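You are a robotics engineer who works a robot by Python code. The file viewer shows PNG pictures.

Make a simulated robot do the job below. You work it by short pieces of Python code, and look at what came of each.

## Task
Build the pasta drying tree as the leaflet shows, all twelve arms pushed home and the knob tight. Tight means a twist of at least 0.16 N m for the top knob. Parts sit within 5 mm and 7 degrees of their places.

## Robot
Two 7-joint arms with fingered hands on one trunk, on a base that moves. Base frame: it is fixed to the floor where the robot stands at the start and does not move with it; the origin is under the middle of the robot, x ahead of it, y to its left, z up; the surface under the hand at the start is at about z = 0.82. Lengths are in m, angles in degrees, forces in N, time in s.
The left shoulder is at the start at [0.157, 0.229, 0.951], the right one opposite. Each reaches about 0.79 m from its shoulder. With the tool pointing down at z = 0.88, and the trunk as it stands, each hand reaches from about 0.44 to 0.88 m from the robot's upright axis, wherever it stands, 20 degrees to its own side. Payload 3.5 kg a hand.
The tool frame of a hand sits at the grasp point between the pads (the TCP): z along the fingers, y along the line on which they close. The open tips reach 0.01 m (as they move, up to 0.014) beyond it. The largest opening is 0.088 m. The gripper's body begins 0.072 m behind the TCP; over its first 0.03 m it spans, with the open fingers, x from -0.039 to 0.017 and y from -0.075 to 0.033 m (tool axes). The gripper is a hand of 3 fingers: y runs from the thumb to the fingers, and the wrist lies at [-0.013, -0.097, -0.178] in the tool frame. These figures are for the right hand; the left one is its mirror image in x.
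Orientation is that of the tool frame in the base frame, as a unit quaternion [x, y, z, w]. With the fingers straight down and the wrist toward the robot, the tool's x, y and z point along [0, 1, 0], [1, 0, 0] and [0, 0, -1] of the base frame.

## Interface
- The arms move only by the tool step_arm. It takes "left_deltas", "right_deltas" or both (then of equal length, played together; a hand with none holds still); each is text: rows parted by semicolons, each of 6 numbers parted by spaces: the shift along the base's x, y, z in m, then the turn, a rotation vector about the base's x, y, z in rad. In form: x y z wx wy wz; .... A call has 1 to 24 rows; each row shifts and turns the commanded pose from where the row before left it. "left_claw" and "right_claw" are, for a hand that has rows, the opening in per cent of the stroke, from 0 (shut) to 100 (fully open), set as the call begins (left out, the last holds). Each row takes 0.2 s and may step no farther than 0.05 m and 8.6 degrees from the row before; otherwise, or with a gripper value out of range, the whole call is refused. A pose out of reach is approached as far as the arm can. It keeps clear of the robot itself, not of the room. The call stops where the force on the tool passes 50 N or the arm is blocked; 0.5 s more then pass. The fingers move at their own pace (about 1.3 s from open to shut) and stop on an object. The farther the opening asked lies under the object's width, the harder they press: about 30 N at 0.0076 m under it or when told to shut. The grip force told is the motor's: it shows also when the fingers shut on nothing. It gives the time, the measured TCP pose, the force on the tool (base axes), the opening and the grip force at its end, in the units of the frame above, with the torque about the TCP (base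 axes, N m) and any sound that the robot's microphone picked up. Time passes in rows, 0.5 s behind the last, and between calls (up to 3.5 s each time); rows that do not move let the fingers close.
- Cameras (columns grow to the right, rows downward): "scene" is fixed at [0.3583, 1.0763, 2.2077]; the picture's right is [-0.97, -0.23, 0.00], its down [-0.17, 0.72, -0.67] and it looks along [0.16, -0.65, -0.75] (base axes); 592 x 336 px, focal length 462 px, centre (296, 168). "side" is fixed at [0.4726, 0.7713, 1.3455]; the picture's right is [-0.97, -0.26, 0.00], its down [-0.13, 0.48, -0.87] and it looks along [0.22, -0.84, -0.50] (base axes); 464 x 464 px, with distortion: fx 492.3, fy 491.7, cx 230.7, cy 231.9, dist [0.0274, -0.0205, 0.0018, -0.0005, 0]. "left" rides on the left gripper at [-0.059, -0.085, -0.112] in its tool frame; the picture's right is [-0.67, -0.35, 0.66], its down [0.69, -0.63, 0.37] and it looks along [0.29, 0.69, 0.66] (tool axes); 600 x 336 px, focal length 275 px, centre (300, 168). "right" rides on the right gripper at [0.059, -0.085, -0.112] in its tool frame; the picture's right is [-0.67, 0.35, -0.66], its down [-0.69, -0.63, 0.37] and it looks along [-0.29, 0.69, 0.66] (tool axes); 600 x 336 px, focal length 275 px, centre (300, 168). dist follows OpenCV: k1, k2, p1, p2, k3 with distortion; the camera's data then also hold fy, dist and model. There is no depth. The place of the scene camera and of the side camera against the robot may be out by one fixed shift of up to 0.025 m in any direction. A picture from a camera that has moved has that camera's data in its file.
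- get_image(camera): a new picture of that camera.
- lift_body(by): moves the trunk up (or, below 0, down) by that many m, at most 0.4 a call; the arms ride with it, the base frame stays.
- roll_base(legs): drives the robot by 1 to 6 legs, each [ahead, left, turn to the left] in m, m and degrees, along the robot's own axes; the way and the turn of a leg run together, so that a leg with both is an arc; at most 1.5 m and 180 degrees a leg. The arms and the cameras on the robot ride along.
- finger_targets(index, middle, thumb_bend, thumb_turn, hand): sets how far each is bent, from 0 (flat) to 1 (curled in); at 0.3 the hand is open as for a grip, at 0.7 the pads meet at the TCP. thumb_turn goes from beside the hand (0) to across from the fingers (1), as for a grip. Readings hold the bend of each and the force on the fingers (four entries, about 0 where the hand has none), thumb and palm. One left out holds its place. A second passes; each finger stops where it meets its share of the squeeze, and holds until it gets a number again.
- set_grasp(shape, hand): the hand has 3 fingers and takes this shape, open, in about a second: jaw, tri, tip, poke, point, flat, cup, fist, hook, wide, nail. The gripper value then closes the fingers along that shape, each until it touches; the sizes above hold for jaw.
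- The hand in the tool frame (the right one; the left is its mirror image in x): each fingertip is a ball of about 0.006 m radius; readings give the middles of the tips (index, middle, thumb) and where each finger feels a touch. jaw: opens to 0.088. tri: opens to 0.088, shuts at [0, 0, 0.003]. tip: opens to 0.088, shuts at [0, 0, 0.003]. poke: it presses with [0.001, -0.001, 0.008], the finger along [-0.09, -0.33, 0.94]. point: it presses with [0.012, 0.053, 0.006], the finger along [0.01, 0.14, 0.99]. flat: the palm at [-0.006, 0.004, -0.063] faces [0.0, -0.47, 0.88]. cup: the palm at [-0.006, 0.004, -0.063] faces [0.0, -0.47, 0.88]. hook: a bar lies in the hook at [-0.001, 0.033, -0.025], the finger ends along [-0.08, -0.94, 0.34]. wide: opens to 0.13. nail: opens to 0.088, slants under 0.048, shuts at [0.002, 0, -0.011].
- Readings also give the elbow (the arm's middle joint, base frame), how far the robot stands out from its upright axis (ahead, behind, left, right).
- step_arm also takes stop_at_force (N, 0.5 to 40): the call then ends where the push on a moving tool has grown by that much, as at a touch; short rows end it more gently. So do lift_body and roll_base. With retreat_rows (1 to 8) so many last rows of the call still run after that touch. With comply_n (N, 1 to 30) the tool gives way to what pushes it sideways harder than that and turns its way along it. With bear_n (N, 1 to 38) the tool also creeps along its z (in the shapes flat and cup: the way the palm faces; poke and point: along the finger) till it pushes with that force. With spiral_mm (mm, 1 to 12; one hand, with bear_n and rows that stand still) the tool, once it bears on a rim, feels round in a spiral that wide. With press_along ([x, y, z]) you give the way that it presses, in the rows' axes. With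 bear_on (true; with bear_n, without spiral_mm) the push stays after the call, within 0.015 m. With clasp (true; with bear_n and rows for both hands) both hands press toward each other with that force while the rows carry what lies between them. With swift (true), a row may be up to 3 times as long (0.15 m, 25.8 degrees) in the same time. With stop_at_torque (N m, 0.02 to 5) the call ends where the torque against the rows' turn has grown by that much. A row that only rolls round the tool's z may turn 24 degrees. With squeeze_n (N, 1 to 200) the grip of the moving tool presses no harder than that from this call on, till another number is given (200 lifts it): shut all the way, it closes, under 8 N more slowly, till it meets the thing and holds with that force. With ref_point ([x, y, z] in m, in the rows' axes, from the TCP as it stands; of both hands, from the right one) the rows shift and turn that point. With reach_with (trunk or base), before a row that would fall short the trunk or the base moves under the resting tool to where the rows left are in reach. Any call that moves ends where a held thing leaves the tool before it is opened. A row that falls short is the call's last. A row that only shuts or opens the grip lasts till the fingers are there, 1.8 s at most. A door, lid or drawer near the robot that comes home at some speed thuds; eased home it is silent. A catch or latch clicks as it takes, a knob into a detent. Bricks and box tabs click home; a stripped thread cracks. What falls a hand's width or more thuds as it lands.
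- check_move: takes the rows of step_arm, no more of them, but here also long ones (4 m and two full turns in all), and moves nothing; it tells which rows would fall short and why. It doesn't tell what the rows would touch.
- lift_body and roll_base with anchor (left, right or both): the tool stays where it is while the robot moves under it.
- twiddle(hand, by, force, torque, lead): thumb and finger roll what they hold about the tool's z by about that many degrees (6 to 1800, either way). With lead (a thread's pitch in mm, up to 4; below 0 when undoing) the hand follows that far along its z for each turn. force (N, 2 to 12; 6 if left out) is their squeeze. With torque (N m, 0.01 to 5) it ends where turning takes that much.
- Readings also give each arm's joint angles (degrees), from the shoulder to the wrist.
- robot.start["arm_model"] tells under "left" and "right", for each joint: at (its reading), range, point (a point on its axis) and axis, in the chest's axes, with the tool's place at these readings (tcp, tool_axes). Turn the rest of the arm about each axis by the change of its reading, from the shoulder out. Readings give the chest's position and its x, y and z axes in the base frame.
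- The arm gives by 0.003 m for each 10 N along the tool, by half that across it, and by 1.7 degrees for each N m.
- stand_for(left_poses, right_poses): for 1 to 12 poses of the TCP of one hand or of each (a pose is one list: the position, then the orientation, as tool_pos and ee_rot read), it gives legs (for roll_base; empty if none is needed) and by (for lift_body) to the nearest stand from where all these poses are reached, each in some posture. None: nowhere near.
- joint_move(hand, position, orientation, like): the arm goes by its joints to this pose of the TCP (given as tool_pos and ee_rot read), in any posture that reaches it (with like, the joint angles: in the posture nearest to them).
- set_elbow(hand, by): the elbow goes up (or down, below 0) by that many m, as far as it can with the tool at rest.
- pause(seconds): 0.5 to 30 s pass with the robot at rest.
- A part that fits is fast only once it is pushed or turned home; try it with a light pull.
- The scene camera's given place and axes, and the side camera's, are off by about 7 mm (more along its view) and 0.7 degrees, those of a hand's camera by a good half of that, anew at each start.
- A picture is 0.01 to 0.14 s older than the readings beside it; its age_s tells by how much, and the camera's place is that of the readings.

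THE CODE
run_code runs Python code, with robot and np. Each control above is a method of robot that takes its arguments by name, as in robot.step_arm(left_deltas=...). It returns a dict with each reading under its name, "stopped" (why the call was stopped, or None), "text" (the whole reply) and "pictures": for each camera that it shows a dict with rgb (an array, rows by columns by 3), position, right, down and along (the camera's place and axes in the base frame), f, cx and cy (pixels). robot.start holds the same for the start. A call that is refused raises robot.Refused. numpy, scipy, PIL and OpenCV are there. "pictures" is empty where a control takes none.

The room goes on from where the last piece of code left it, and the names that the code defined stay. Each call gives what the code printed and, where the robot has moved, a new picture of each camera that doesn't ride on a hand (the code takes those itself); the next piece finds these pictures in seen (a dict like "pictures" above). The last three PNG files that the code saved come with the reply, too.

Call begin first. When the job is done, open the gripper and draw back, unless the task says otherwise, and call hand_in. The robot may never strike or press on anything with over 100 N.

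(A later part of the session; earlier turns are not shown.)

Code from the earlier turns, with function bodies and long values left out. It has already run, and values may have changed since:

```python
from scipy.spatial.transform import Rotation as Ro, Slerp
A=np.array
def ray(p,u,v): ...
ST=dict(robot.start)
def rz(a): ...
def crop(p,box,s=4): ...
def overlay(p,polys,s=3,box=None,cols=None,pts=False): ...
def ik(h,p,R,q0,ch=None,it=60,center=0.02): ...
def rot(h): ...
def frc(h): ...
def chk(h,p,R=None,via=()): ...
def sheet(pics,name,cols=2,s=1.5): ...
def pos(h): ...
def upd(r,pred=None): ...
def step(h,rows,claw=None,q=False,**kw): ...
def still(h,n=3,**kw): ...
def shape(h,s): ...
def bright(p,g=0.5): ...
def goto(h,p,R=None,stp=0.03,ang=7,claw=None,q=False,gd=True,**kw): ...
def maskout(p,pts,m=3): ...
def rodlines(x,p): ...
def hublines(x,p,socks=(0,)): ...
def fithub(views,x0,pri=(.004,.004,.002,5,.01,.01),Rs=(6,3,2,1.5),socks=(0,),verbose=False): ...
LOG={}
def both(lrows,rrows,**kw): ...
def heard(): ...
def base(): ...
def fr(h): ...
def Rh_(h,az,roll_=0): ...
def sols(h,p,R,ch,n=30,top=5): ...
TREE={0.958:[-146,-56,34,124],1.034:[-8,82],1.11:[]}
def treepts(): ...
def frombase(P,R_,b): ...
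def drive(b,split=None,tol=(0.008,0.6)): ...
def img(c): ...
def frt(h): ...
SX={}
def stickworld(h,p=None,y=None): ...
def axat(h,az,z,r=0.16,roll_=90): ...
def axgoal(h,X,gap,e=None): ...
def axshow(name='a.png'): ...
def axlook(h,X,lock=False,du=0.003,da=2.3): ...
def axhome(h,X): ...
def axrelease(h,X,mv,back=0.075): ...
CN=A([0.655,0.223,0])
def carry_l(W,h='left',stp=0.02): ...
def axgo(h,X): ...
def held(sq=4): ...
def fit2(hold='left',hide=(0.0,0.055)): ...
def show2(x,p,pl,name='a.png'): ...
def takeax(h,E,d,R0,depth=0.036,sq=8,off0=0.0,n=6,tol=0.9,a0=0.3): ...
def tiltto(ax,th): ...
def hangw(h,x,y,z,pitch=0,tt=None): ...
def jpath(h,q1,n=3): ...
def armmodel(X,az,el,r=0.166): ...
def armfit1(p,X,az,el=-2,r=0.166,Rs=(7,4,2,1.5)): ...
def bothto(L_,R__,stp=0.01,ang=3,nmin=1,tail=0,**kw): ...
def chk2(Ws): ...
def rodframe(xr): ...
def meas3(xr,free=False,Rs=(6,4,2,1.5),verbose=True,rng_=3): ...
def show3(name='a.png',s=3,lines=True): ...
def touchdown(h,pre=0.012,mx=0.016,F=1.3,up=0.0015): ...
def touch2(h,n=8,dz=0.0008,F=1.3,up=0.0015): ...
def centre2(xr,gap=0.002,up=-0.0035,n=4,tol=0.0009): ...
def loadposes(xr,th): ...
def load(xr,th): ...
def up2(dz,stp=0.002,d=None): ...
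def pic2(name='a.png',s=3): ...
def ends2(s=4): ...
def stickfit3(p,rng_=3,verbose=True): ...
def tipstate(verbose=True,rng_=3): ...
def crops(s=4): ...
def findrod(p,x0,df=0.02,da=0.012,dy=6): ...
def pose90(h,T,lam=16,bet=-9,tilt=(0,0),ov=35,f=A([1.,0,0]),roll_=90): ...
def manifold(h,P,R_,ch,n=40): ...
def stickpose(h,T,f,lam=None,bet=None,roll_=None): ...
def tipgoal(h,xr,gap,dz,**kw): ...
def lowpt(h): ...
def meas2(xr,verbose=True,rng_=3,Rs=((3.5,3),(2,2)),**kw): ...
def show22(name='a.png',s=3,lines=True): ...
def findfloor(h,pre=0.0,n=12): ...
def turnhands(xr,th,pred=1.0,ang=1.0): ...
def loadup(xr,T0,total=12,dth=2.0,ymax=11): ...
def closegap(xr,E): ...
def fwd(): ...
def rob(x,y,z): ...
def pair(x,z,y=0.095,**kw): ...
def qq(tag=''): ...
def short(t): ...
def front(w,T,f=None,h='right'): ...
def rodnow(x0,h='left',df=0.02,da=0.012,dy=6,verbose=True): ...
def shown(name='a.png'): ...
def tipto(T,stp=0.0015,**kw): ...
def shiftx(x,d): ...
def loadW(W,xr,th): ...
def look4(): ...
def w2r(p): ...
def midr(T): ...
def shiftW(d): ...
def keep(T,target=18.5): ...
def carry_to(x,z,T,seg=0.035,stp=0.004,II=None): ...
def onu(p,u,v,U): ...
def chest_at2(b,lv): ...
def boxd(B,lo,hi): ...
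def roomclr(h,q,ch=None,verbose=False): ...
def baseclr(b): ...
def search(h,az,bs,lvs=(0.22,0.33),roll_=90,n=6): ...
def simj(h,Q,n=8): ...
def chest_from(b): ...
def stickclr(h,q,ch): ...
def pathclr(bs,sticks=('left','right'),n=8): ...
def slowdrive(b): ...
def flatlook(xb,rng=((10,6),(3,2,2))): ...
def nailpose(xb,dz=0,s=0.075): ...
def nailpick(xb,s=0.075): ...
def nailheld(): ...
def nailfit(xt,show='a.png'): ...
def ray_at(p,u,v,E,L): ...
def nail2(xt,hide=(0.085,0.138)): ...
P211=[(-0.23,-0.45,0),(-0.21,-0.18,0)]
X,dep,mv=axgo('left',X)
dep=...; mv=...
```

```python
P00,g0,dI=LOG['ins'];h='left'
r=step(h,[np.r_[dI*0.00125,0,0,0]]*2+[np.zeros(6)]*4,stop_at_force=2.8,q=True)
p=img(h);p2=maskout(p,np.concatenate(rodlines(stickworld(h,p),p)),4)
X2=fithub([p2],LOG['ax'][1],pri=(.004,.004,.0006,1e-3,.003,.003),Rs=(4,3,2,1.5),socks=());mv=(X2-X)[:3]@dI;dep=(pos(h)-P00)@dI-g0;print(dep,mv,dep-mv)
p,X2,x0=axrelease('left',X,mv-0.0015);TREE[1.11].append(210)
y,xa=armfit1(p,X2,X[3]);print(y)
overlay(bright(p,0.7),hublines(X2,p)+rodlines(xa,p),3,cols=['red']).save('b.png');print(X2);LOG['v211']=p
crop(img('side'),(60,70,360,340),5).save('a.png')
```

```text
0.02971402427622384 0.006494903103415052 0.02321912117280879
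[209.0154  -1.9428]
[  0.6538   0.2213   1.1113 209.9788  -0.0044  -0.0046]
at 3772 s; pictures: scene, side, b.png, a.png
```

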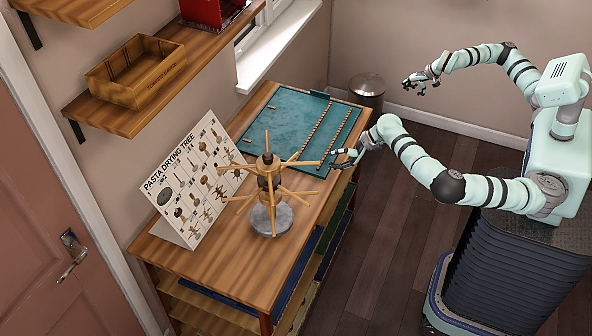

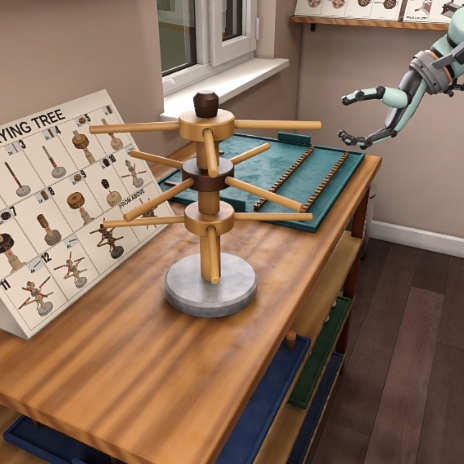

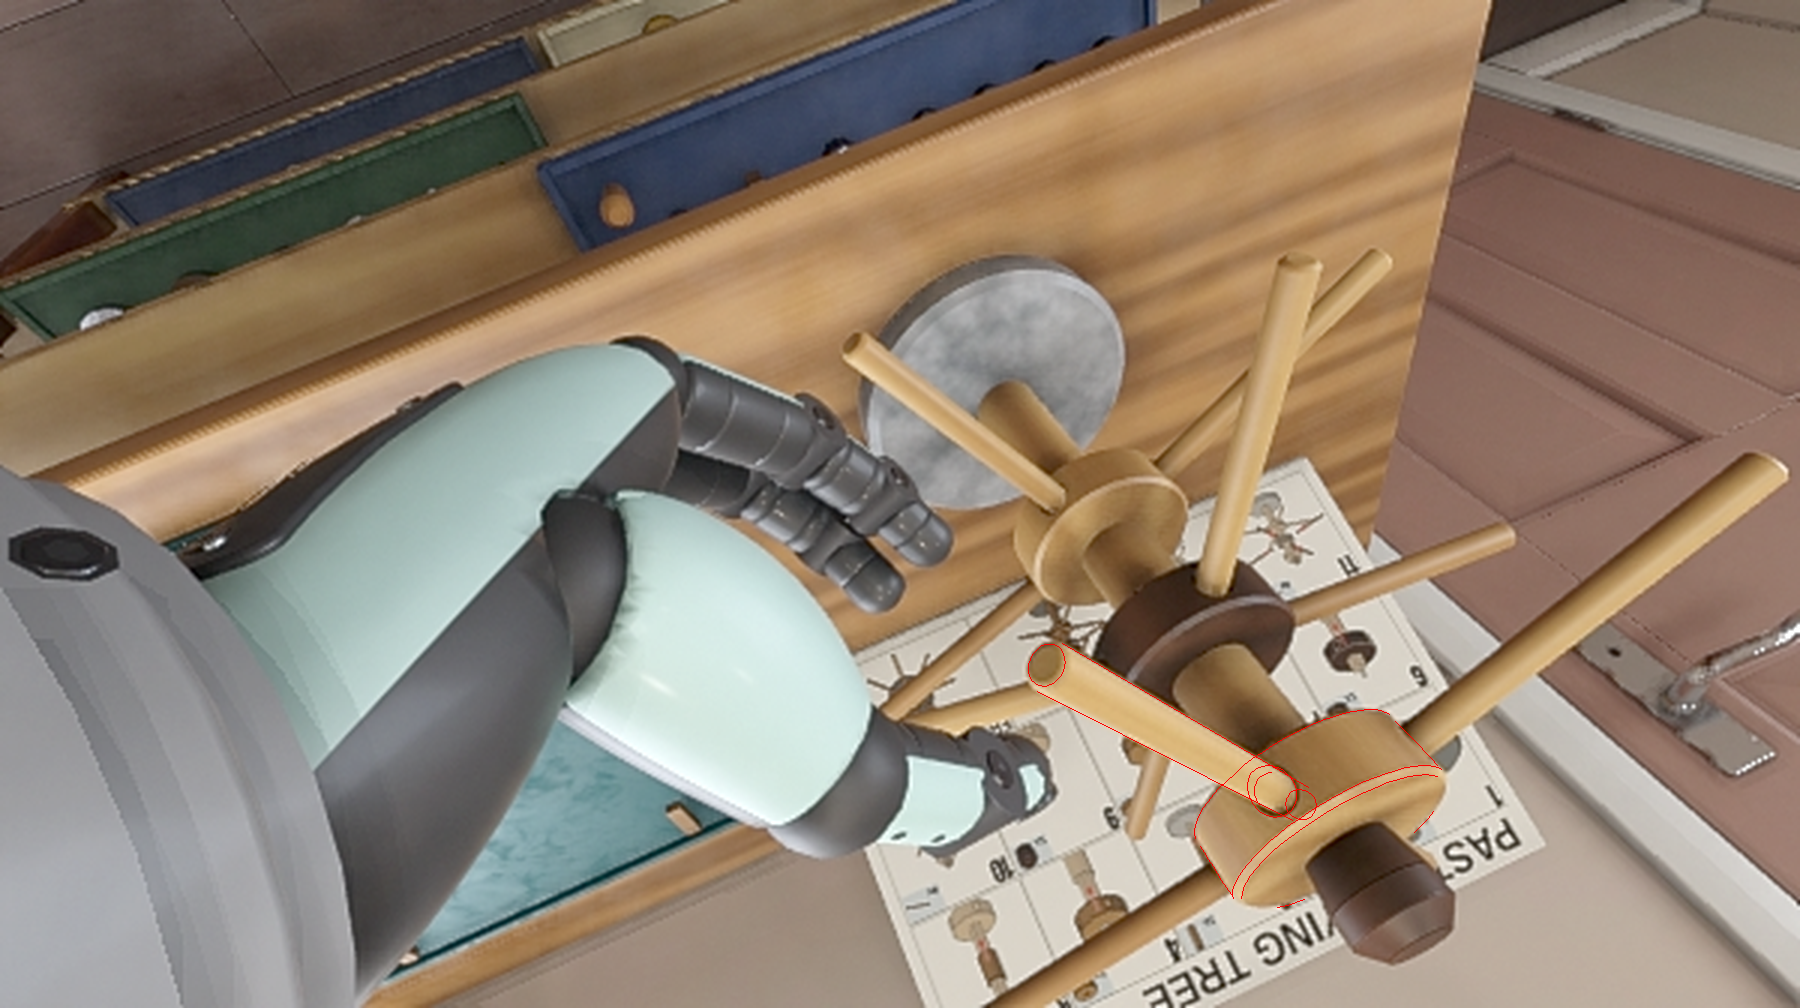

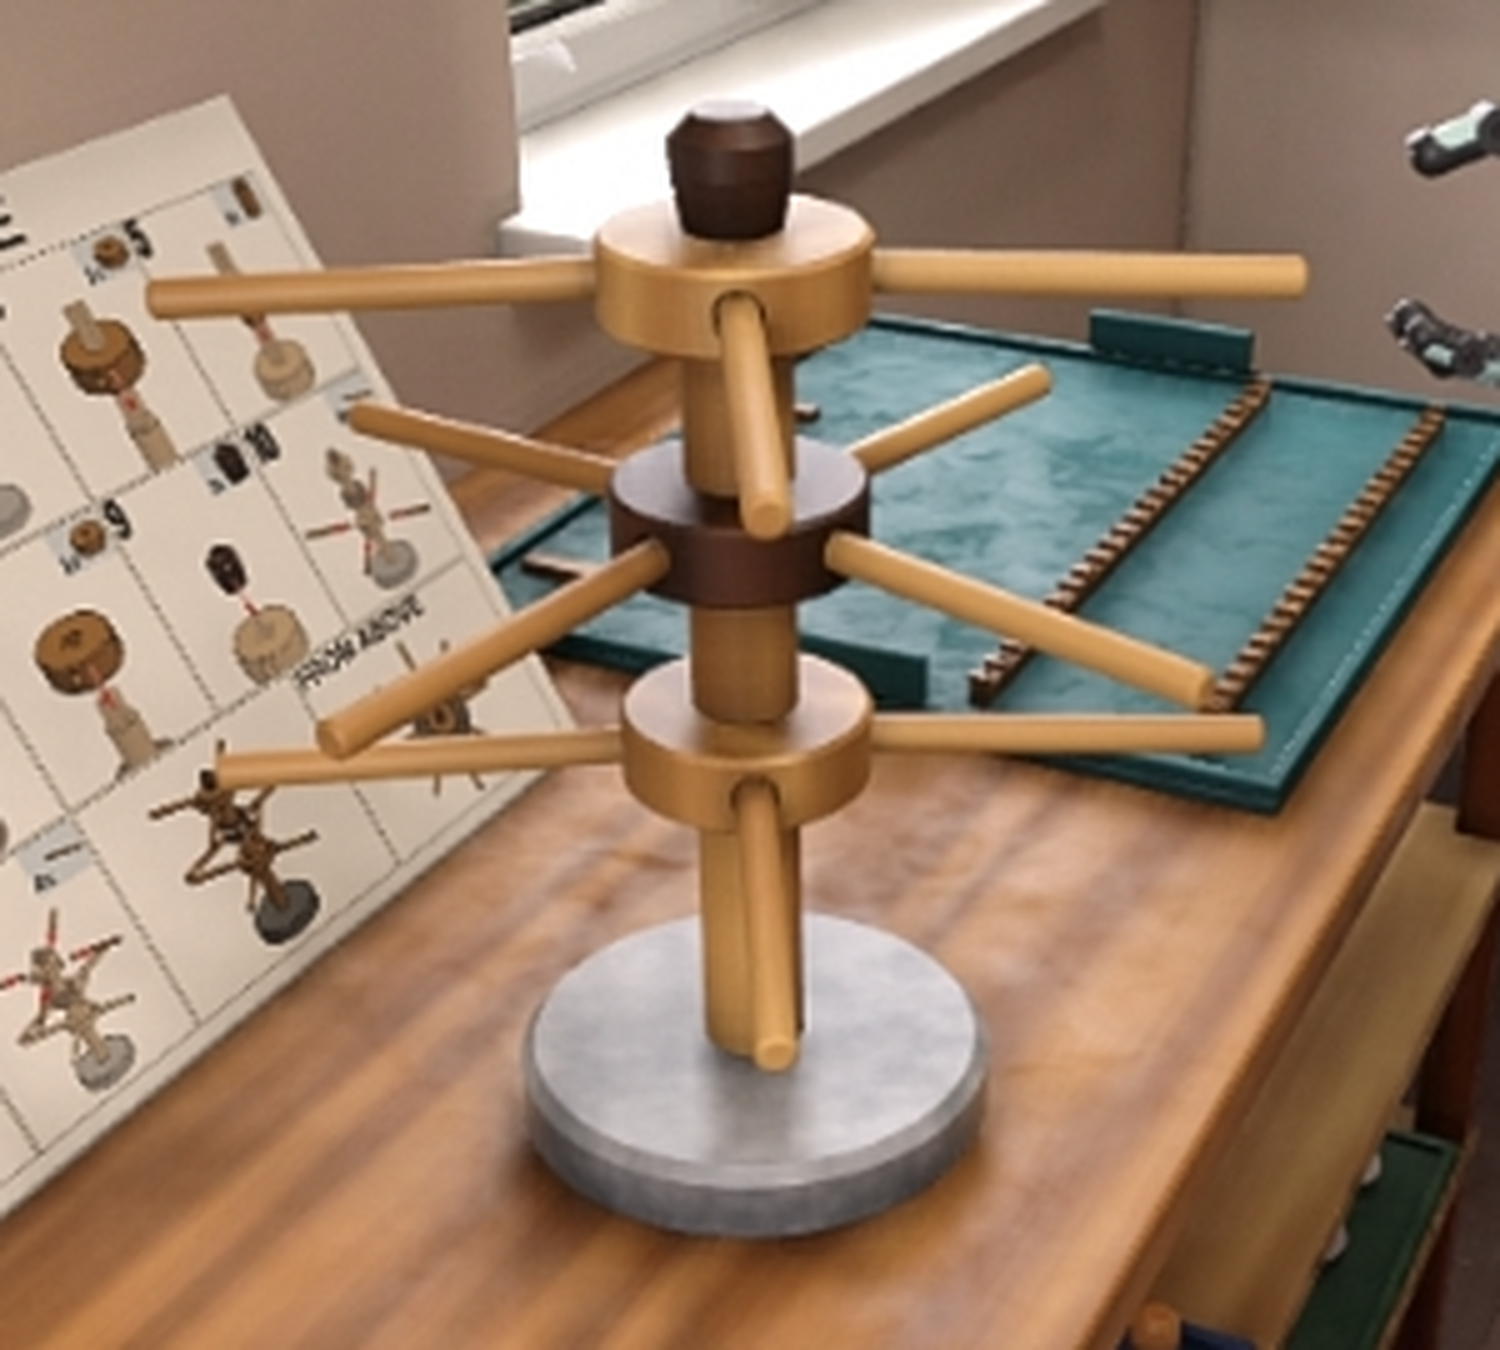

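```python
goto('left',pos('left')+rz(210).apply([0.04,0,0])+[0,0,0.02],stp=0.015,q=True,stop_at_force=3)
drive((-0.36,-0.22,0),tol=(0.02,1))
PALM={'right':A([-0.006,0.004,-0.063]),'left':A([0.006,0.004,-0.063])}
def palmpose(h,az,z,r,C=None,spin=0):
    C=CN if C is None else C
    R_=Rh_(h,az,90)*Ro.from_euler('x',-28.1,degrees=True);R_=Ro.from_rotvec(-rz(az).apply([1,0,0])*np.radians(spin)*(1 if h=='left' else -1))*R_
    return np.r_[C[:2],z]+rz(az).apply([r,0,0])-R_.apply(PALM[h]),R_
P_,R_=palmpose('left',121,1.106,0.166);print(R_.apply([0,-0.47,0.88]).round(2),R_.apply([0,0.88,0.47]).round(2),P_.round(3))
for b in[(0.08,-0.118,30.5),(0.04,-0.14,30.5)]:
  print(b,baseclr(b))
  for lv in(0.22,0.3):
    ch=chest_at2(b,lv)
    for h,az in(('left',120.5),('right',300.5)):
        print(lv,h)
        for q in sols(h,*palmpose(h,az,1.106,0.18),ch,n=24,top=3): pass
qq()
```

```text
base [-0.361 -0.217  0.1  ]  []
[ 0.51 -0.86  0.  ] [ 0. -0. -1.] [0.604 0.319 1.08 ]
(0.08, -0.118, 30.5) 0.08724301966021347
0.22 left
   9 [ 106.   28.  -84.   11.  -93.  116. -120.] [0.29 0.28 1.2 ]
   9 [ 109.   28. -109.   11.  -67.  114. -121.] [0.29 0.28 1.2 ]
   9 [ 108.   17.  105.   11.  -20. -125.  133.] [0.29 0.28 1.2 ]
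0.22 right
   9 [ 108.   17.  102.   11.  -17. -126.  133.] [ 0.52 -0.13  1.2 ]
   9 [ 103.   26.  -44.   11.  129. -122.  142.] [ 0.52 -0.13  1.2 ]
0.3 left
0.3 right
(0.04, -0.14, 30.5) 0.1272430196602135
0.22 left
0.22 right
0.3 left
0.3 right
 [ 112   62  -91   95 -149   97   62] [ 73  76 -52 112  90 -95  92] elbows [0.31 0.39 1.27] trunk [-0.22, 0.234]
at 3777 s; pictures: scene, side
```

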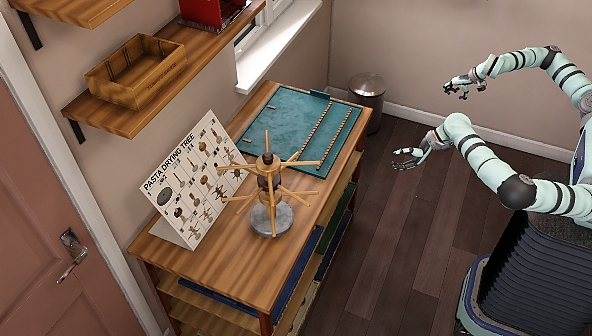

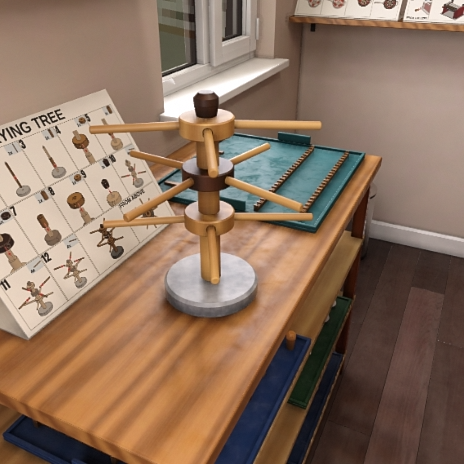

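```python
BS=(0.07,-0.124,30.5);ch=chest_at2(BS,0.22)
for spin in(-90,-60,60,90):
    P_,R_=palmpose('left',120.5,1.106,0.18,spin=spin);t_=rz(-30.5).apply(R_.apply([0,0.88,0.47]));print('spin',spin,'fingers',t_.round(2),'tool x',rz(-30.5).apply(R_.apply([1,0,0])).round(2))
    if t_[0]>0:
        for h,az in(('left',120.5),('right',300.5)):
            print(h);S=sols(h,*palmpose(h,az,1.106,0.18,spin=spin),ch,n=30,top=4)
            if S: print('      ',roomclr(h,S[0],ch))
```

```text
spin -90 fingers [-1. -0. -0.] tool x [-0.  0.  1.]
spin -60 fingers [-0.86 -0.   -0.5 ] tool x [-0.5  -0.    0.87]
spin 60 fingers [ 0.86 -0.   -0.5 ] tool x [-0.5   0.   -0.87]
left
   46 [  98.   61.  -86.   84. -118.   27.  -46.] [0.14 0.39 1.21]
   43 [ 64.  37. -20.  83.  68. -69. 129.] [0.17 0.35 1.04]
   35 [  79.   55.  -54.   84. -129.   46.  -65.] [0.14 0.39 1.13]
   28 [ 65.   5.  21.  83.  49. -95. 108.] [0.25 0.23 0.99]
       {'tree': -0.005, 'table': 0.231, 'wall': 0.478, 'shelf': 0.363, 'bracket': 0.388, 'leaf': 0.358, 'door': 0.482, 'frame': 0.482}
right
   40 [ 67.  43. -29.  83.  71. -62. 132.] [ 0.55 -0.28  1.06]
   29 [ 86.  59. -67.  84.  76. -37. 143.] [ 0.56 -0.31  1.16]
   29 [ 117.   58. -118.   84. -125.    9.  -12.] [ 0.53 -0.28  1.27]
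   24 [  69.   46.  -34.   83. -140.   59.  -78.] [ 0.55 -0.29  1.07]
       {'tree': -0.005, 'table': 0.151, 'wall': 0.281, 'shelf': 0.209, 'bracket': 0.47, 'leaf': 0.189, 'door': 0.618, 'frame': 0.562}
spin 90 fingers [ 1. -0.  0.] tool x [ 0. -0. -1.]
left
   50 [ 52.  27. -10.  87.  45. -38. 101.] [0.16 0.31 0.96]
   43 [ 58.  42. -29.  87.  32. -28. 129.] [0.14 0.36 1.02]
   30 [  87.   60.  -81.   88.  -19.  -28. -142.] [0.14 0.4  1.16]
   24 [ 113.   56. -123.   88.  130.   43.   59.] [0.17 0.36 1.25]
       {'tree': -0.003, 'table': 0.204, 'wall': 0.479, 'shelf': 0.387, 'bracket': 0.387, 'leaf': 0.362, 'door': 0.483, 'frame': 0.484}
right
   22 [  83.   59.  -75.   88.  -15.  -26. -150.] [ 0.56 -0.32  1.14]
   20 [ 63.  49. -42.  87.  18. -24. 152.] [ 0.54 -0.31  1.05]
   19 [ 56.  -4.  26.  87.  49. -60.  68.] [ 0.42 -0.13  0.95]
   18 [ 116.   53. -129.   88.  130.   46.   63.] [ 0.54 -0.26  1.26]
       {'tree': -0.003, 'table': 0.204, 'wall': 0.282, 'shelf': 0.275, 'bracket': 0.469, 'leaf': 0.193, 'door': 0.619, 'frame': 0.563}
at 3777 s; pictures: none, as the robot has not moved
```

```python
SP=65
WL=frombase(*palmpose('left',120.5,1.108,0.24,spin=SP),BS);WR_=frombase(*palmpose('right',300.5,1.108,0.24,spin=SP),BS)
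qL,e1,m1=ik('left',*WL,[79,55,-54,84,-129,46,-65],center=0);qR,e2,m2=ik('right',*WR_,[67,43,-29,83,71,-62,132],center=0);print(qL.round(),e1,qR.round(),e2)
simj('left',[qL],4);simj('right',[qR],4)
jpath('left',qL,n=4);jpath('right',qR,n=2)
goto('left',*WL,q=True);goto('right',*WR_,q=True)
shape('left','flat');shape('right','flat');qq();frt('left');frt('right')
V={h:img(h) for h in('left','right')}
def palmw(h): return pos(h)+rot(h).apply(PALM[h])
sheet([overlay(bright(V[h],0.8),[A([palmw('left')]),A([palmw('right')])],2) for h in V],'a.png',cols=1,s=1)
```

```text
[  73.   62.  -51.   83. -120.   37.  -73.] 8.977247772406037e-06 [ 62.  48. -25.  82.  74. -55. 121.] 0.00010927503567706634
[ 102   62  -81   92 -142   82   28] tcp [0.68 0.22 1.11] tip [0.8  0.22 1.1 ] wrist [0.52 0.19 1.23] elbow [0.32 0.4  1.23]
[  92   62  -71   89 -135   67   -6] tcp [0.7  0.19 1.1 ] tip [0.8  0.13 1.08] wrist [0.53 0.22 1.21] elbow [0.32 0.41 1.19]
[  82   62  -61   86 -127   52  -39] tcp [0.7  0.17 1.1 ] tip [0.77 0.08 1.08] wrist [0.54 0.25 1.19] elbow [0.31 0.42 1.16]
[  73   62  -51   83 -120   37  -73] tcp [0.71 0.18 1.1 ] tip [0.75 0.08 1.08] wrist [0.55 0.3  1.16] elbow [0.3  0.44 1.12]
[ 70  69 -45 105  86 -85  99] tcp [ 0.59 -0.23  1.04] tip [ 0.6  -0.19  0.93] wrist [ 0.47 -0.27  1.2 ] elbow [ 0.27 -0.47  1.14]
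[ 68  62 -39  97  82 -75 106] tcp [ 0.63 -0.2   1.06] tip [ 0.66 -0.13  0.97] wrist [ 0.5  -0.28  1.2 ] elbow [ 0.29 -0.45  1.11]
[ 65  55 -32  90  78 -65 114] tcp [ 0.67 -0.18  1.09] tip [ 0.71 -0.09  1.03] wrist [ 0.52 -0.28  1.18] elbow [ 0.3  -0.43  1.08]
[ 62  48 -25  82  74 -55 121] tcp [ 0.71 -0.18  1.1 ] tip [ 0.76 -0.08  1.08] wrist [ 0.55 -0.29  1.16] elbow [ 0.31 -0.41  1.06]
left t=3778 pos [0.3195 0.009  1.1105] ypr [120.   73.5 -57.9] F [ 0.2  0.  -0.2] T [ 0.01 -0.01  0.01] open 0.0370 grip 0.1 q [105, 63, -85, 93, -139, 80, 30] | stops so far: 1
left t=3779 pos [ 0.338  -0.0294  1.0866] ypr [ 81.   61.9 -66.5] F [ 1.2 -0.1 -0.4] T [-0.01 -0.02  0.  ] open 0.0371 grip 0.0 q [91, 62, -71, 90, -134, 66, -5] | stops so far: 1
left t=3781 pos [ 0.3442 -0.0464  1.0893] ypr [ 48.   45.7 -76. ] F [-0.3  0.4  0.5] T [-0.02 -0.    0.04] open 0.0371 grip 0.3 q [82, 62, -60, 87, -127, 52, -38] | stops so far: 1
left t=3782 pos [ 0.3474 -0.0306  1.0922] ypr [ 30.6  22.3 -77.2] F [0.3 0.6 0.4] T [ 0.02 -0.01 -0.02] open 0.0371 grip 0.1 q [73, 63, -52, 84, -119, 36, -71] | stops so far: 1
right t=3783 pos [ 0.2706 -0.4135  1.0609] ypr [-23.4   3.7  39.2] F [-0.3  0.7  0. ] T [-0.   -0.04  0.  ] open 0.0346 grip 0.1 q [68, 63, -38, 98, 83, -76, 107] | stops so far: 1
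right t=3784 pos [ 0.3482 -0.3947  1.0922] ypr [-30.5  22.5  77.5] F [0.  0.3 0.6] T [-0.01 -0.    0.04] open 0.0346 grip 0.0 q [71, 59, -47, 84, 76, -40, 128] | stops so far: 1
 [  74   64  -52   85 -120   37  -71] [ 72  60 -47  85  76 -41 128] elbows [0.3  0.44 1.13] trunk [-0.214, 0.241]
  left tips [[-9.6, 80.6, -20.7], [8.5, 88.9, -16.0], [-34.1, 48.1, -39.9]] F [0.0, 0.0, 0.0] touch None open 0.0806 grip 0.1 Fw [0.1 0.7 0.3]
  right tips [[7.5, 78.2, -17.5], [-9.7, 81.9, -9.9], [41.4, 43.1, -38.1]] F [0.0, 0.1, 0.1] touch None open 0.0808 grip 0.1 Fw [-0.1 -0.5  0.1]
at 3787 s; pictures: scene, side, a.png
```

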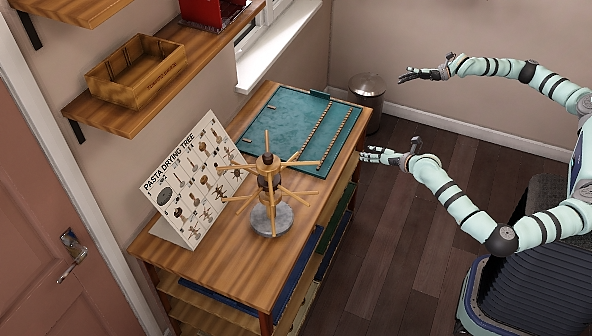

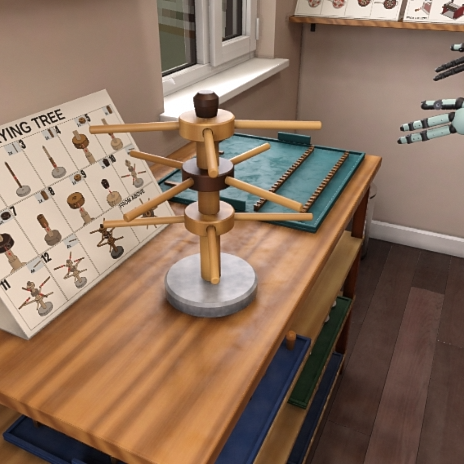

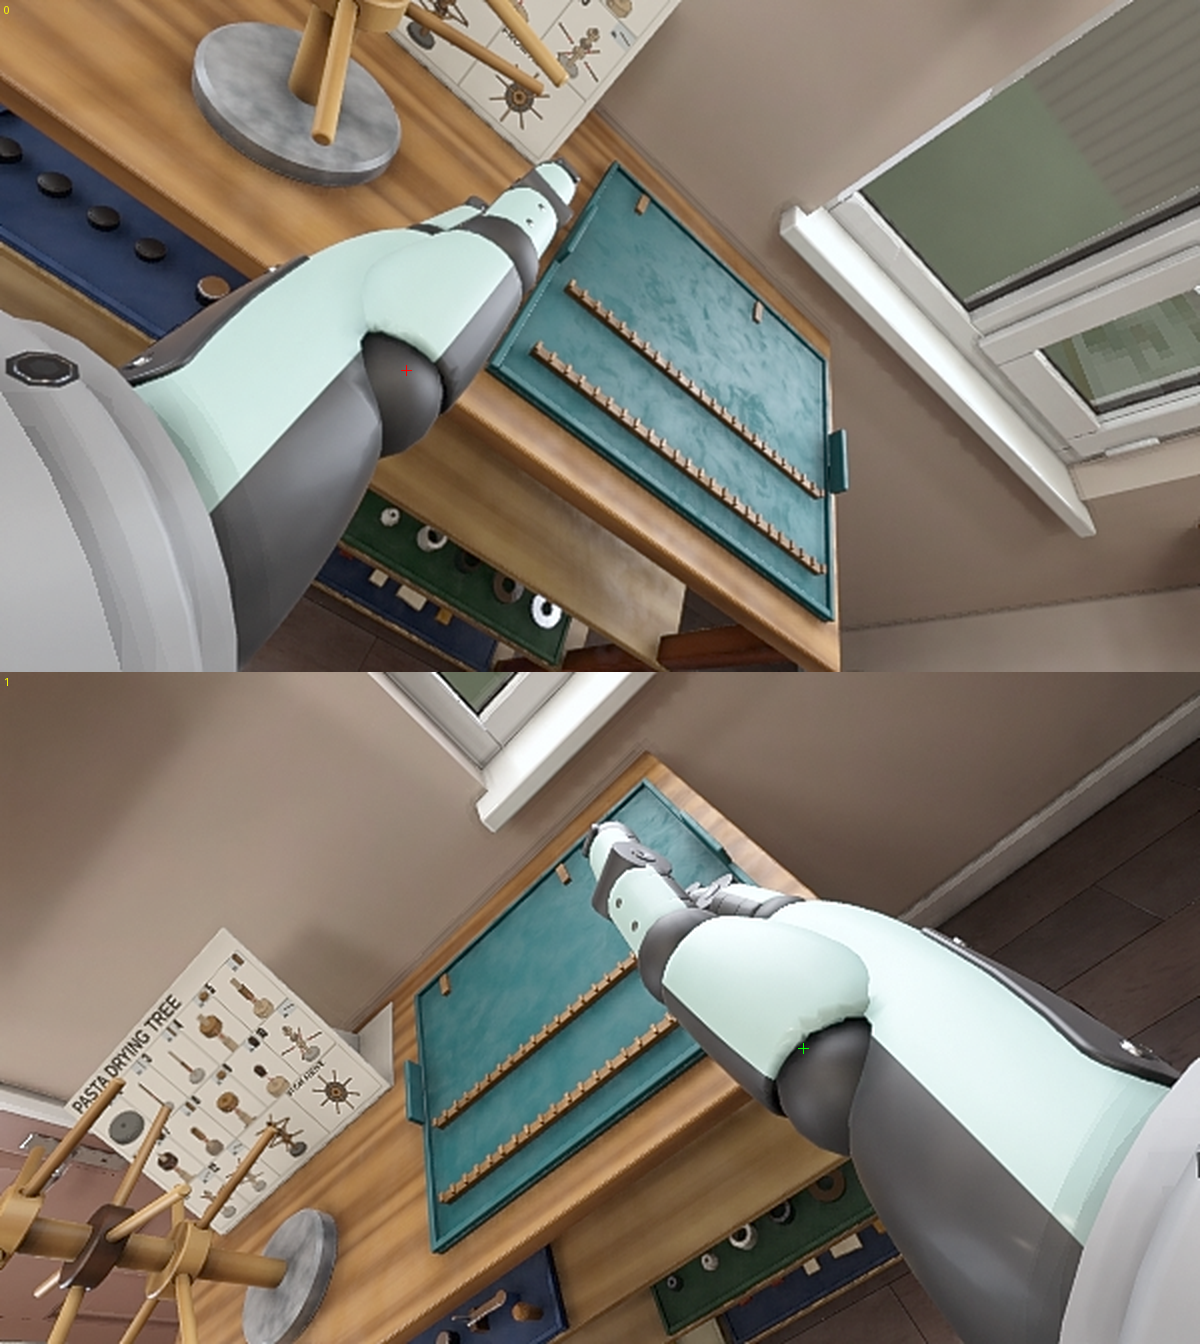

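```python
def handclr(h,P_=None,R_=None):
    P_=pos(h) if P_ is None else P_;R_=rot(h) if R_ is None else R_;tp=A(ST[h+'_fingertips']);Q=np.concatenate([np.linspace(PALM[h],t,5) for t in tp]);Q=P_+R_.apply(Q);P,rp=treepts()
    return round(float((np.linalg.norm(Q[:,None]-P[None],axis=2)-0.01-rp[None]).min()),3)
f_=rz(30.5).apply([1,0,0]);BA=np.r_[A(BS[:2])-0.4*f_[:2],30.5]
pathclr([(BA[0],BA[1],0),tuple(BA),BS],sticks=())
for t in np.linspace(0,1,9):
    b=BA+(A(BS)-BA)*t;c=base();Q=rz(b[2]-c[2]);print([handclr(h,Q.apply(pos(h)-np.r_[c[:2],0])+np.r_[b[:2],0],Q*rot(h)) for h in('left','right')],end=' ')
drive((BA[0],BA[1],0),tol=(0.015,1));drive(BA,tol=(0.008,0.5))
drive(np.r_[A(BS[:2])-0.2*f_[:2],30.5],tol=(0.008,0.5));drive(BS,tol=(0.008,0.6))
print([handclr(h) for h in('left','right')],palmw('left').round(3),palmw('right').round(3))
V={h:img(h) for h in('left','right')};sheet([bright(V[h],0.8) for h in V],'a.png',cols=1,s=2)
```

```text
(np.float64(-0.2746516641766104), np.float64(-0.32701534518428166), 0) {}
(np.float64(-0.2746516641766104), np.float64(-0.32701534518428166), np.float64(30.5)) {}
(0.07, -0.124, 30.5) {'l_tree': 0.038, 'r_tree': 0.035, 'base': 0.097}
[0.212, 0.213] [0.173, 0.171] [0.139, 0.134] [0.116, 0.106] [0.11, 0.095] [0.081, 0.079] [0.059, 0.056] [0.056, 0.054] [0.055, 0.055] base [-0.277 -0.332  0.1  ]  []
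base [-0.272 -0.322 30.   ]  []
base [-0.276 -0.329 30.4  ]  []
base [-0.108 -0.226 30.4  ]  []
base [ 0.071 -0.129 30.2  ]  []
[0.052, 0.058] [0.533 0.427 1.107] [0.777 0.013 1.107]
at 3796 s; pictures: scene, side, a.png
```

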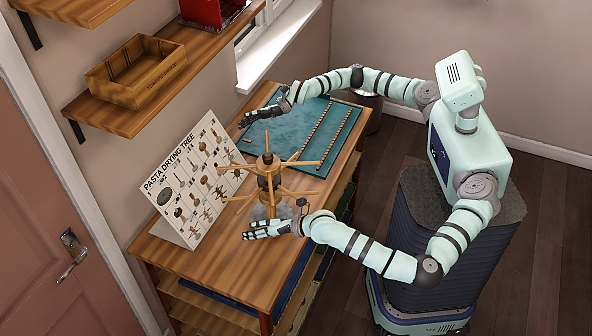

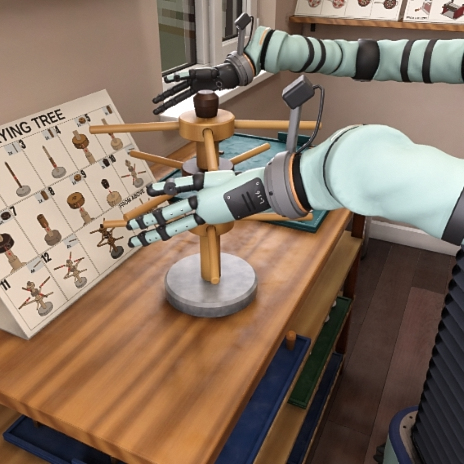

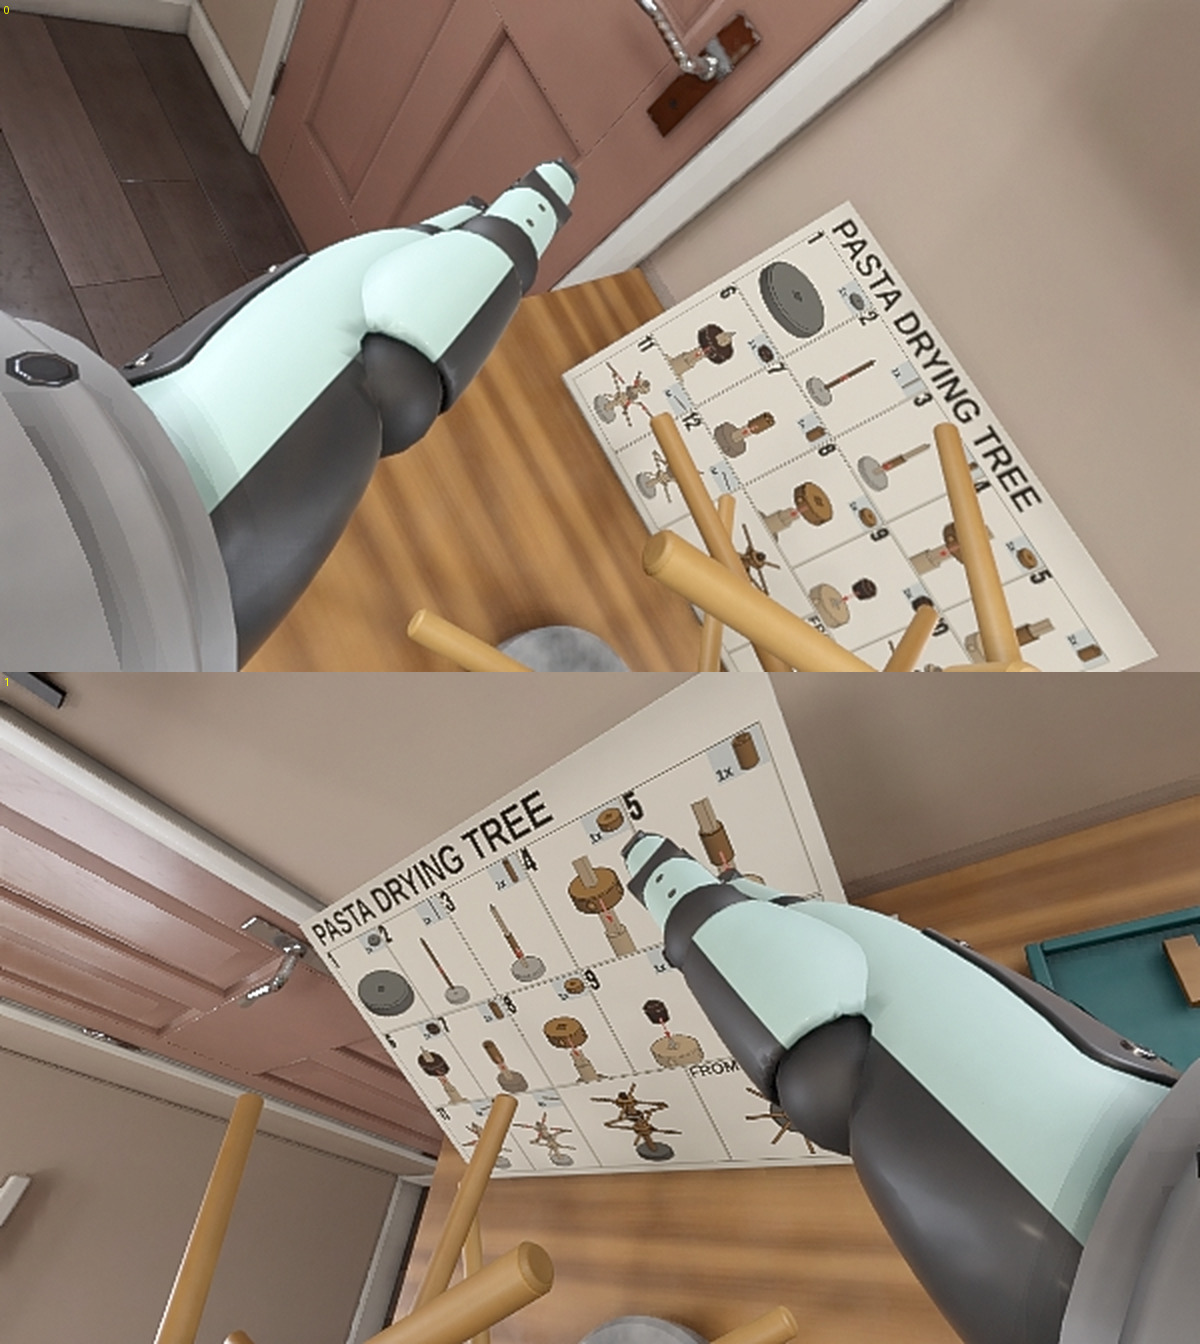

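```python
XH=A([0.655,0.2205,1.111]);EN={}
for h,az,uv in(('left',121,(328.5,276.5)),('right',300,(267.5,298))):
    y,xa=armfit1(V[h],XH,az);n_=rz(az).apply([1,0,0]);d=ray(V[h],*uv);o=A(V[h]['position']);E2=o+d*((XH+n_*0.166-o)@n_)/(d@n_);print(h,y.round(1),xa[:3].round(4),E2.round(4));EN[h]=0.5*(xa[:3]+E2)
ax_=EN['left']-EN['right'];print(np.linalg.norm(ax_));ax_/=np.linalg.norm(ax_);AZ=np.degrees(np.arctan2(ax_[1],ax_[0]));print(AZ)
def palmat(h,gap):
    az=AZ if h=='left' else AZ+180;_,R_=palmpose(h,az,1.1,0.2,spin=SP);return EN[h]+rz(az).apply([gap,0,0])-R_.apply(PALM[h]),R_
print(short(chk2([[palmat(h,g) for h in('left','right')] for g in(0.03,-0.012)])))
bothto(palmat('left',0.03),palmat('right',0.03),stp=0.008,tail=1);print([handclr(h) for h in('left','right')])
bothto(palmat('left',0.012),palmat('right',0.012),stp=0.004,tail=1)
V={h:img(h) for h in('left','right')};sheet([overlay(bright(V[h],0.8),[A([EN[h]]),A([palmw(h)])],3,box=(100,80,400,336) if h=='left' else (200,80,500,336)) for h in V],'a.png',cols=2,s=1)
```

```text
left [120.1  -2.3] [0.5717 0.364  1.1055] [0.5701 0.3631 1.1067]
right [299.4  -3.1] [0.7364 0.0761 1.1035] [0.7353 0.0752 1.1059]
0.3318360025027972
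119.80583876935682
ok
[0.009, 0.013]
at 3799 s; pictures: scene, side, a.png
```

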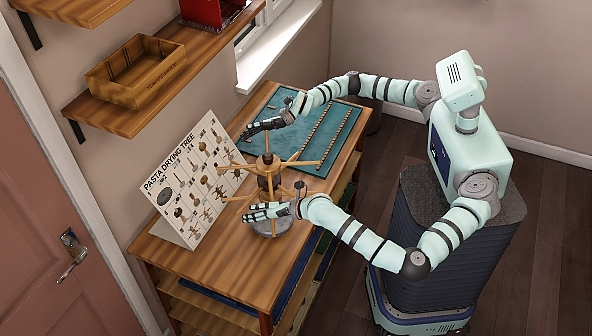

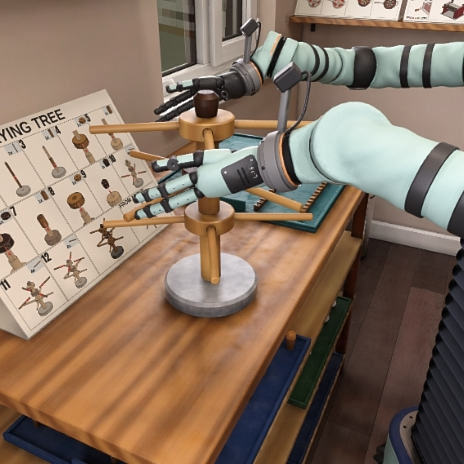

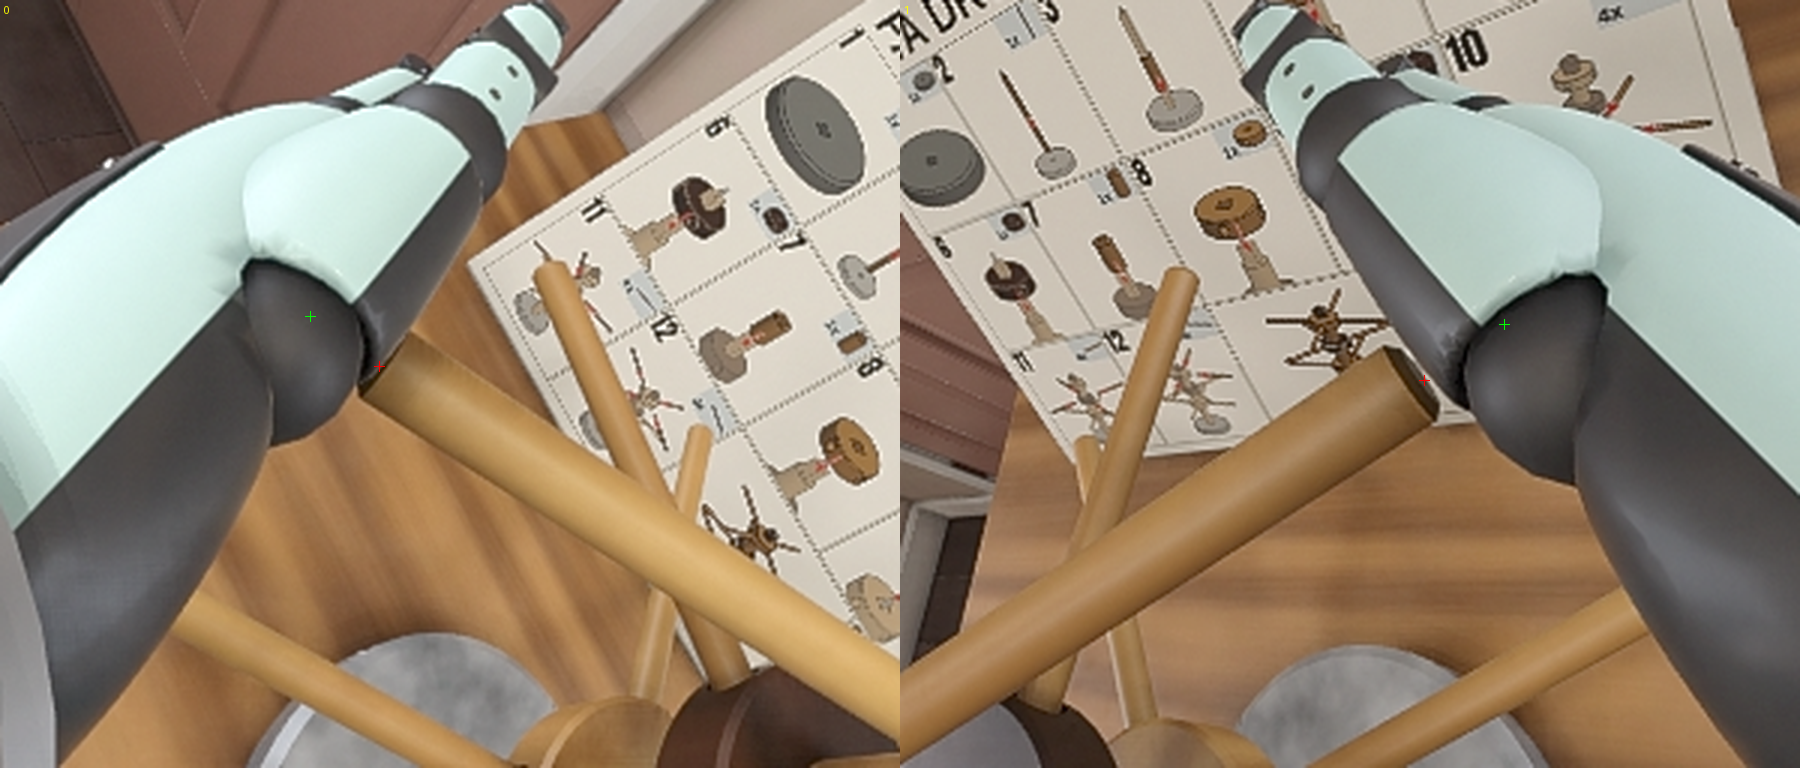

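```python
nA=rz(AZ).apply([1,0,0]);still('left',5,q=True);upd(robot.pause(seconds=1.5));F0={h:frc(h).copy() for h in('left','right')}
def sqstep(dl,dr=None,n=1):
    dr=dl if dr is None else dr
    r=both([np.r_[-nA*dl/n,0,0,0]]*n+[np.zeros(6)]*4,[np.r_[nA*dr/n,0,0,0]]*n+[np.zeros(6)]*4)
    Q=rz(-AZ);fl=Q.apply(frc('left')-F0['left']);fr=Q.apply(frc('right')-F0['right'])
    print('span %.1f'%((palmw('left')-palmw('right'))@nA*1000),'L',fl.round(1),'R',fr.round(1),'thumb/palm',ST['left_finger forces'][4:],ST['right_finger forces'][4:],'fing',ST['left_finger forces'][:2],ST['right_finger forces'][:2],heard(),r['stopped'] or '')
    return fl,fr
def pic():
    V={h:img(h) for h in('left','right')};LOG['sq']=V
    return [crop(bright(V[h],0.7),(160,140,340,300) if h=='left' else (260,140,440,300),3) for h in V]
II=pic()
for k in range(12):
    fl,fr=sqstep(0.0015)
    if max(fl[0],-fr[0])>2.5: break
II+=pic();sheet(II,'a.png',cols=2,s=1)
```

```text
span 353.5 L [-0.3 -0.1  0. ] R [ 0.  -0.2 -0.6] thumb/palm [0.0, 0.0] [0.1, 0.1] fing [0.0, 0.0] [0.1, 0.0] [] 
span 350.7 L [-0.7  0.9 -0.4] R [ 0.1 -1.2  0.6] thumb/palm [0.0, 0.0] [0.1, 0.0] fing [0.0, 0.1] [0.0, 0.1] [] 
span 348.0 L [-0.2  0.1 -0.2] R [ 0.9 -0.3  0.6] thumb/palm [0.0, 0.1] [0.0, 0.1] fing [0.1, 0.0] [0.1, 0.1] [] 
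span 345.3 L [-0.3  0.4 -1.3] R [-0.5 -0.2  0.3] thumb/palm [0.0, 0.0] [0.0, 0.0] fing [0.0, 0.0] [0.1, 0.0] [] 
span 343.0 L [ 0.3  1.1 -0.3] R [-0.3  0.3  0.1] thumb/palm [0.1, 0.0] [0.1, 0.1] fing [0.1, 0.0] [0.0, 0.1] [] 
span 339.6 L [-0.7  1.4  0.8] R [ 0.3 -0.7  0.4] thumb/palm [0.0, 0.0] [0.1, 0.0] fing [0.0, 0.1] [0.0, 0.1] [] 
span 336.7 L [-0.6  0.1  0.7] R [-0.1 -0.3  1.2] thumb/palm [0.1, 0.0] [0.1, 0.1] fing [0.0, 0.1] [0.1, 0.0] [] 
span 333.6 L [-1.3  0.2  0.3] R [-0.8 -0.7  1. ] thumb/palm [0.0, 0.0] [0.0, 0.1] fing [0.0, 0.1] [0.1, 0.0] [] 
span 330.4 L [0.  0.7 0.8] R [-0.1  0.1 -0.4] thumb/palm [0.1, 0.1] [0.1, 0.1] fing [0.0, 0.0] [0.0, 0.0] [] 
span 327.3 L [-0.6  0.4 -0.7] R [-0.3 -0.1  0.1] thumb/palm [0.1, 0.2] [0.0, 0.0] fing [0.0, 0.0] [0.0, 0.1] [] 
span 324.5 L [-0.   0.2 -1.2] R [-0.1 -0.1  0.9] thumb/palm [0.1, 0.6] [0.0, 0.2] fing [0.0, 0.0] [0.0, 0.0] [] 
span 321.7 L [ 0.8 -1.  -0.3] R [-0.4 -0.5  0.2] thumb/palm [0.0, 0.5] [0.0, 0.6] fing [0.0, 0.1] [0.0, 0.1] []
at 3815 s; pictures: scene, side, a.png
```

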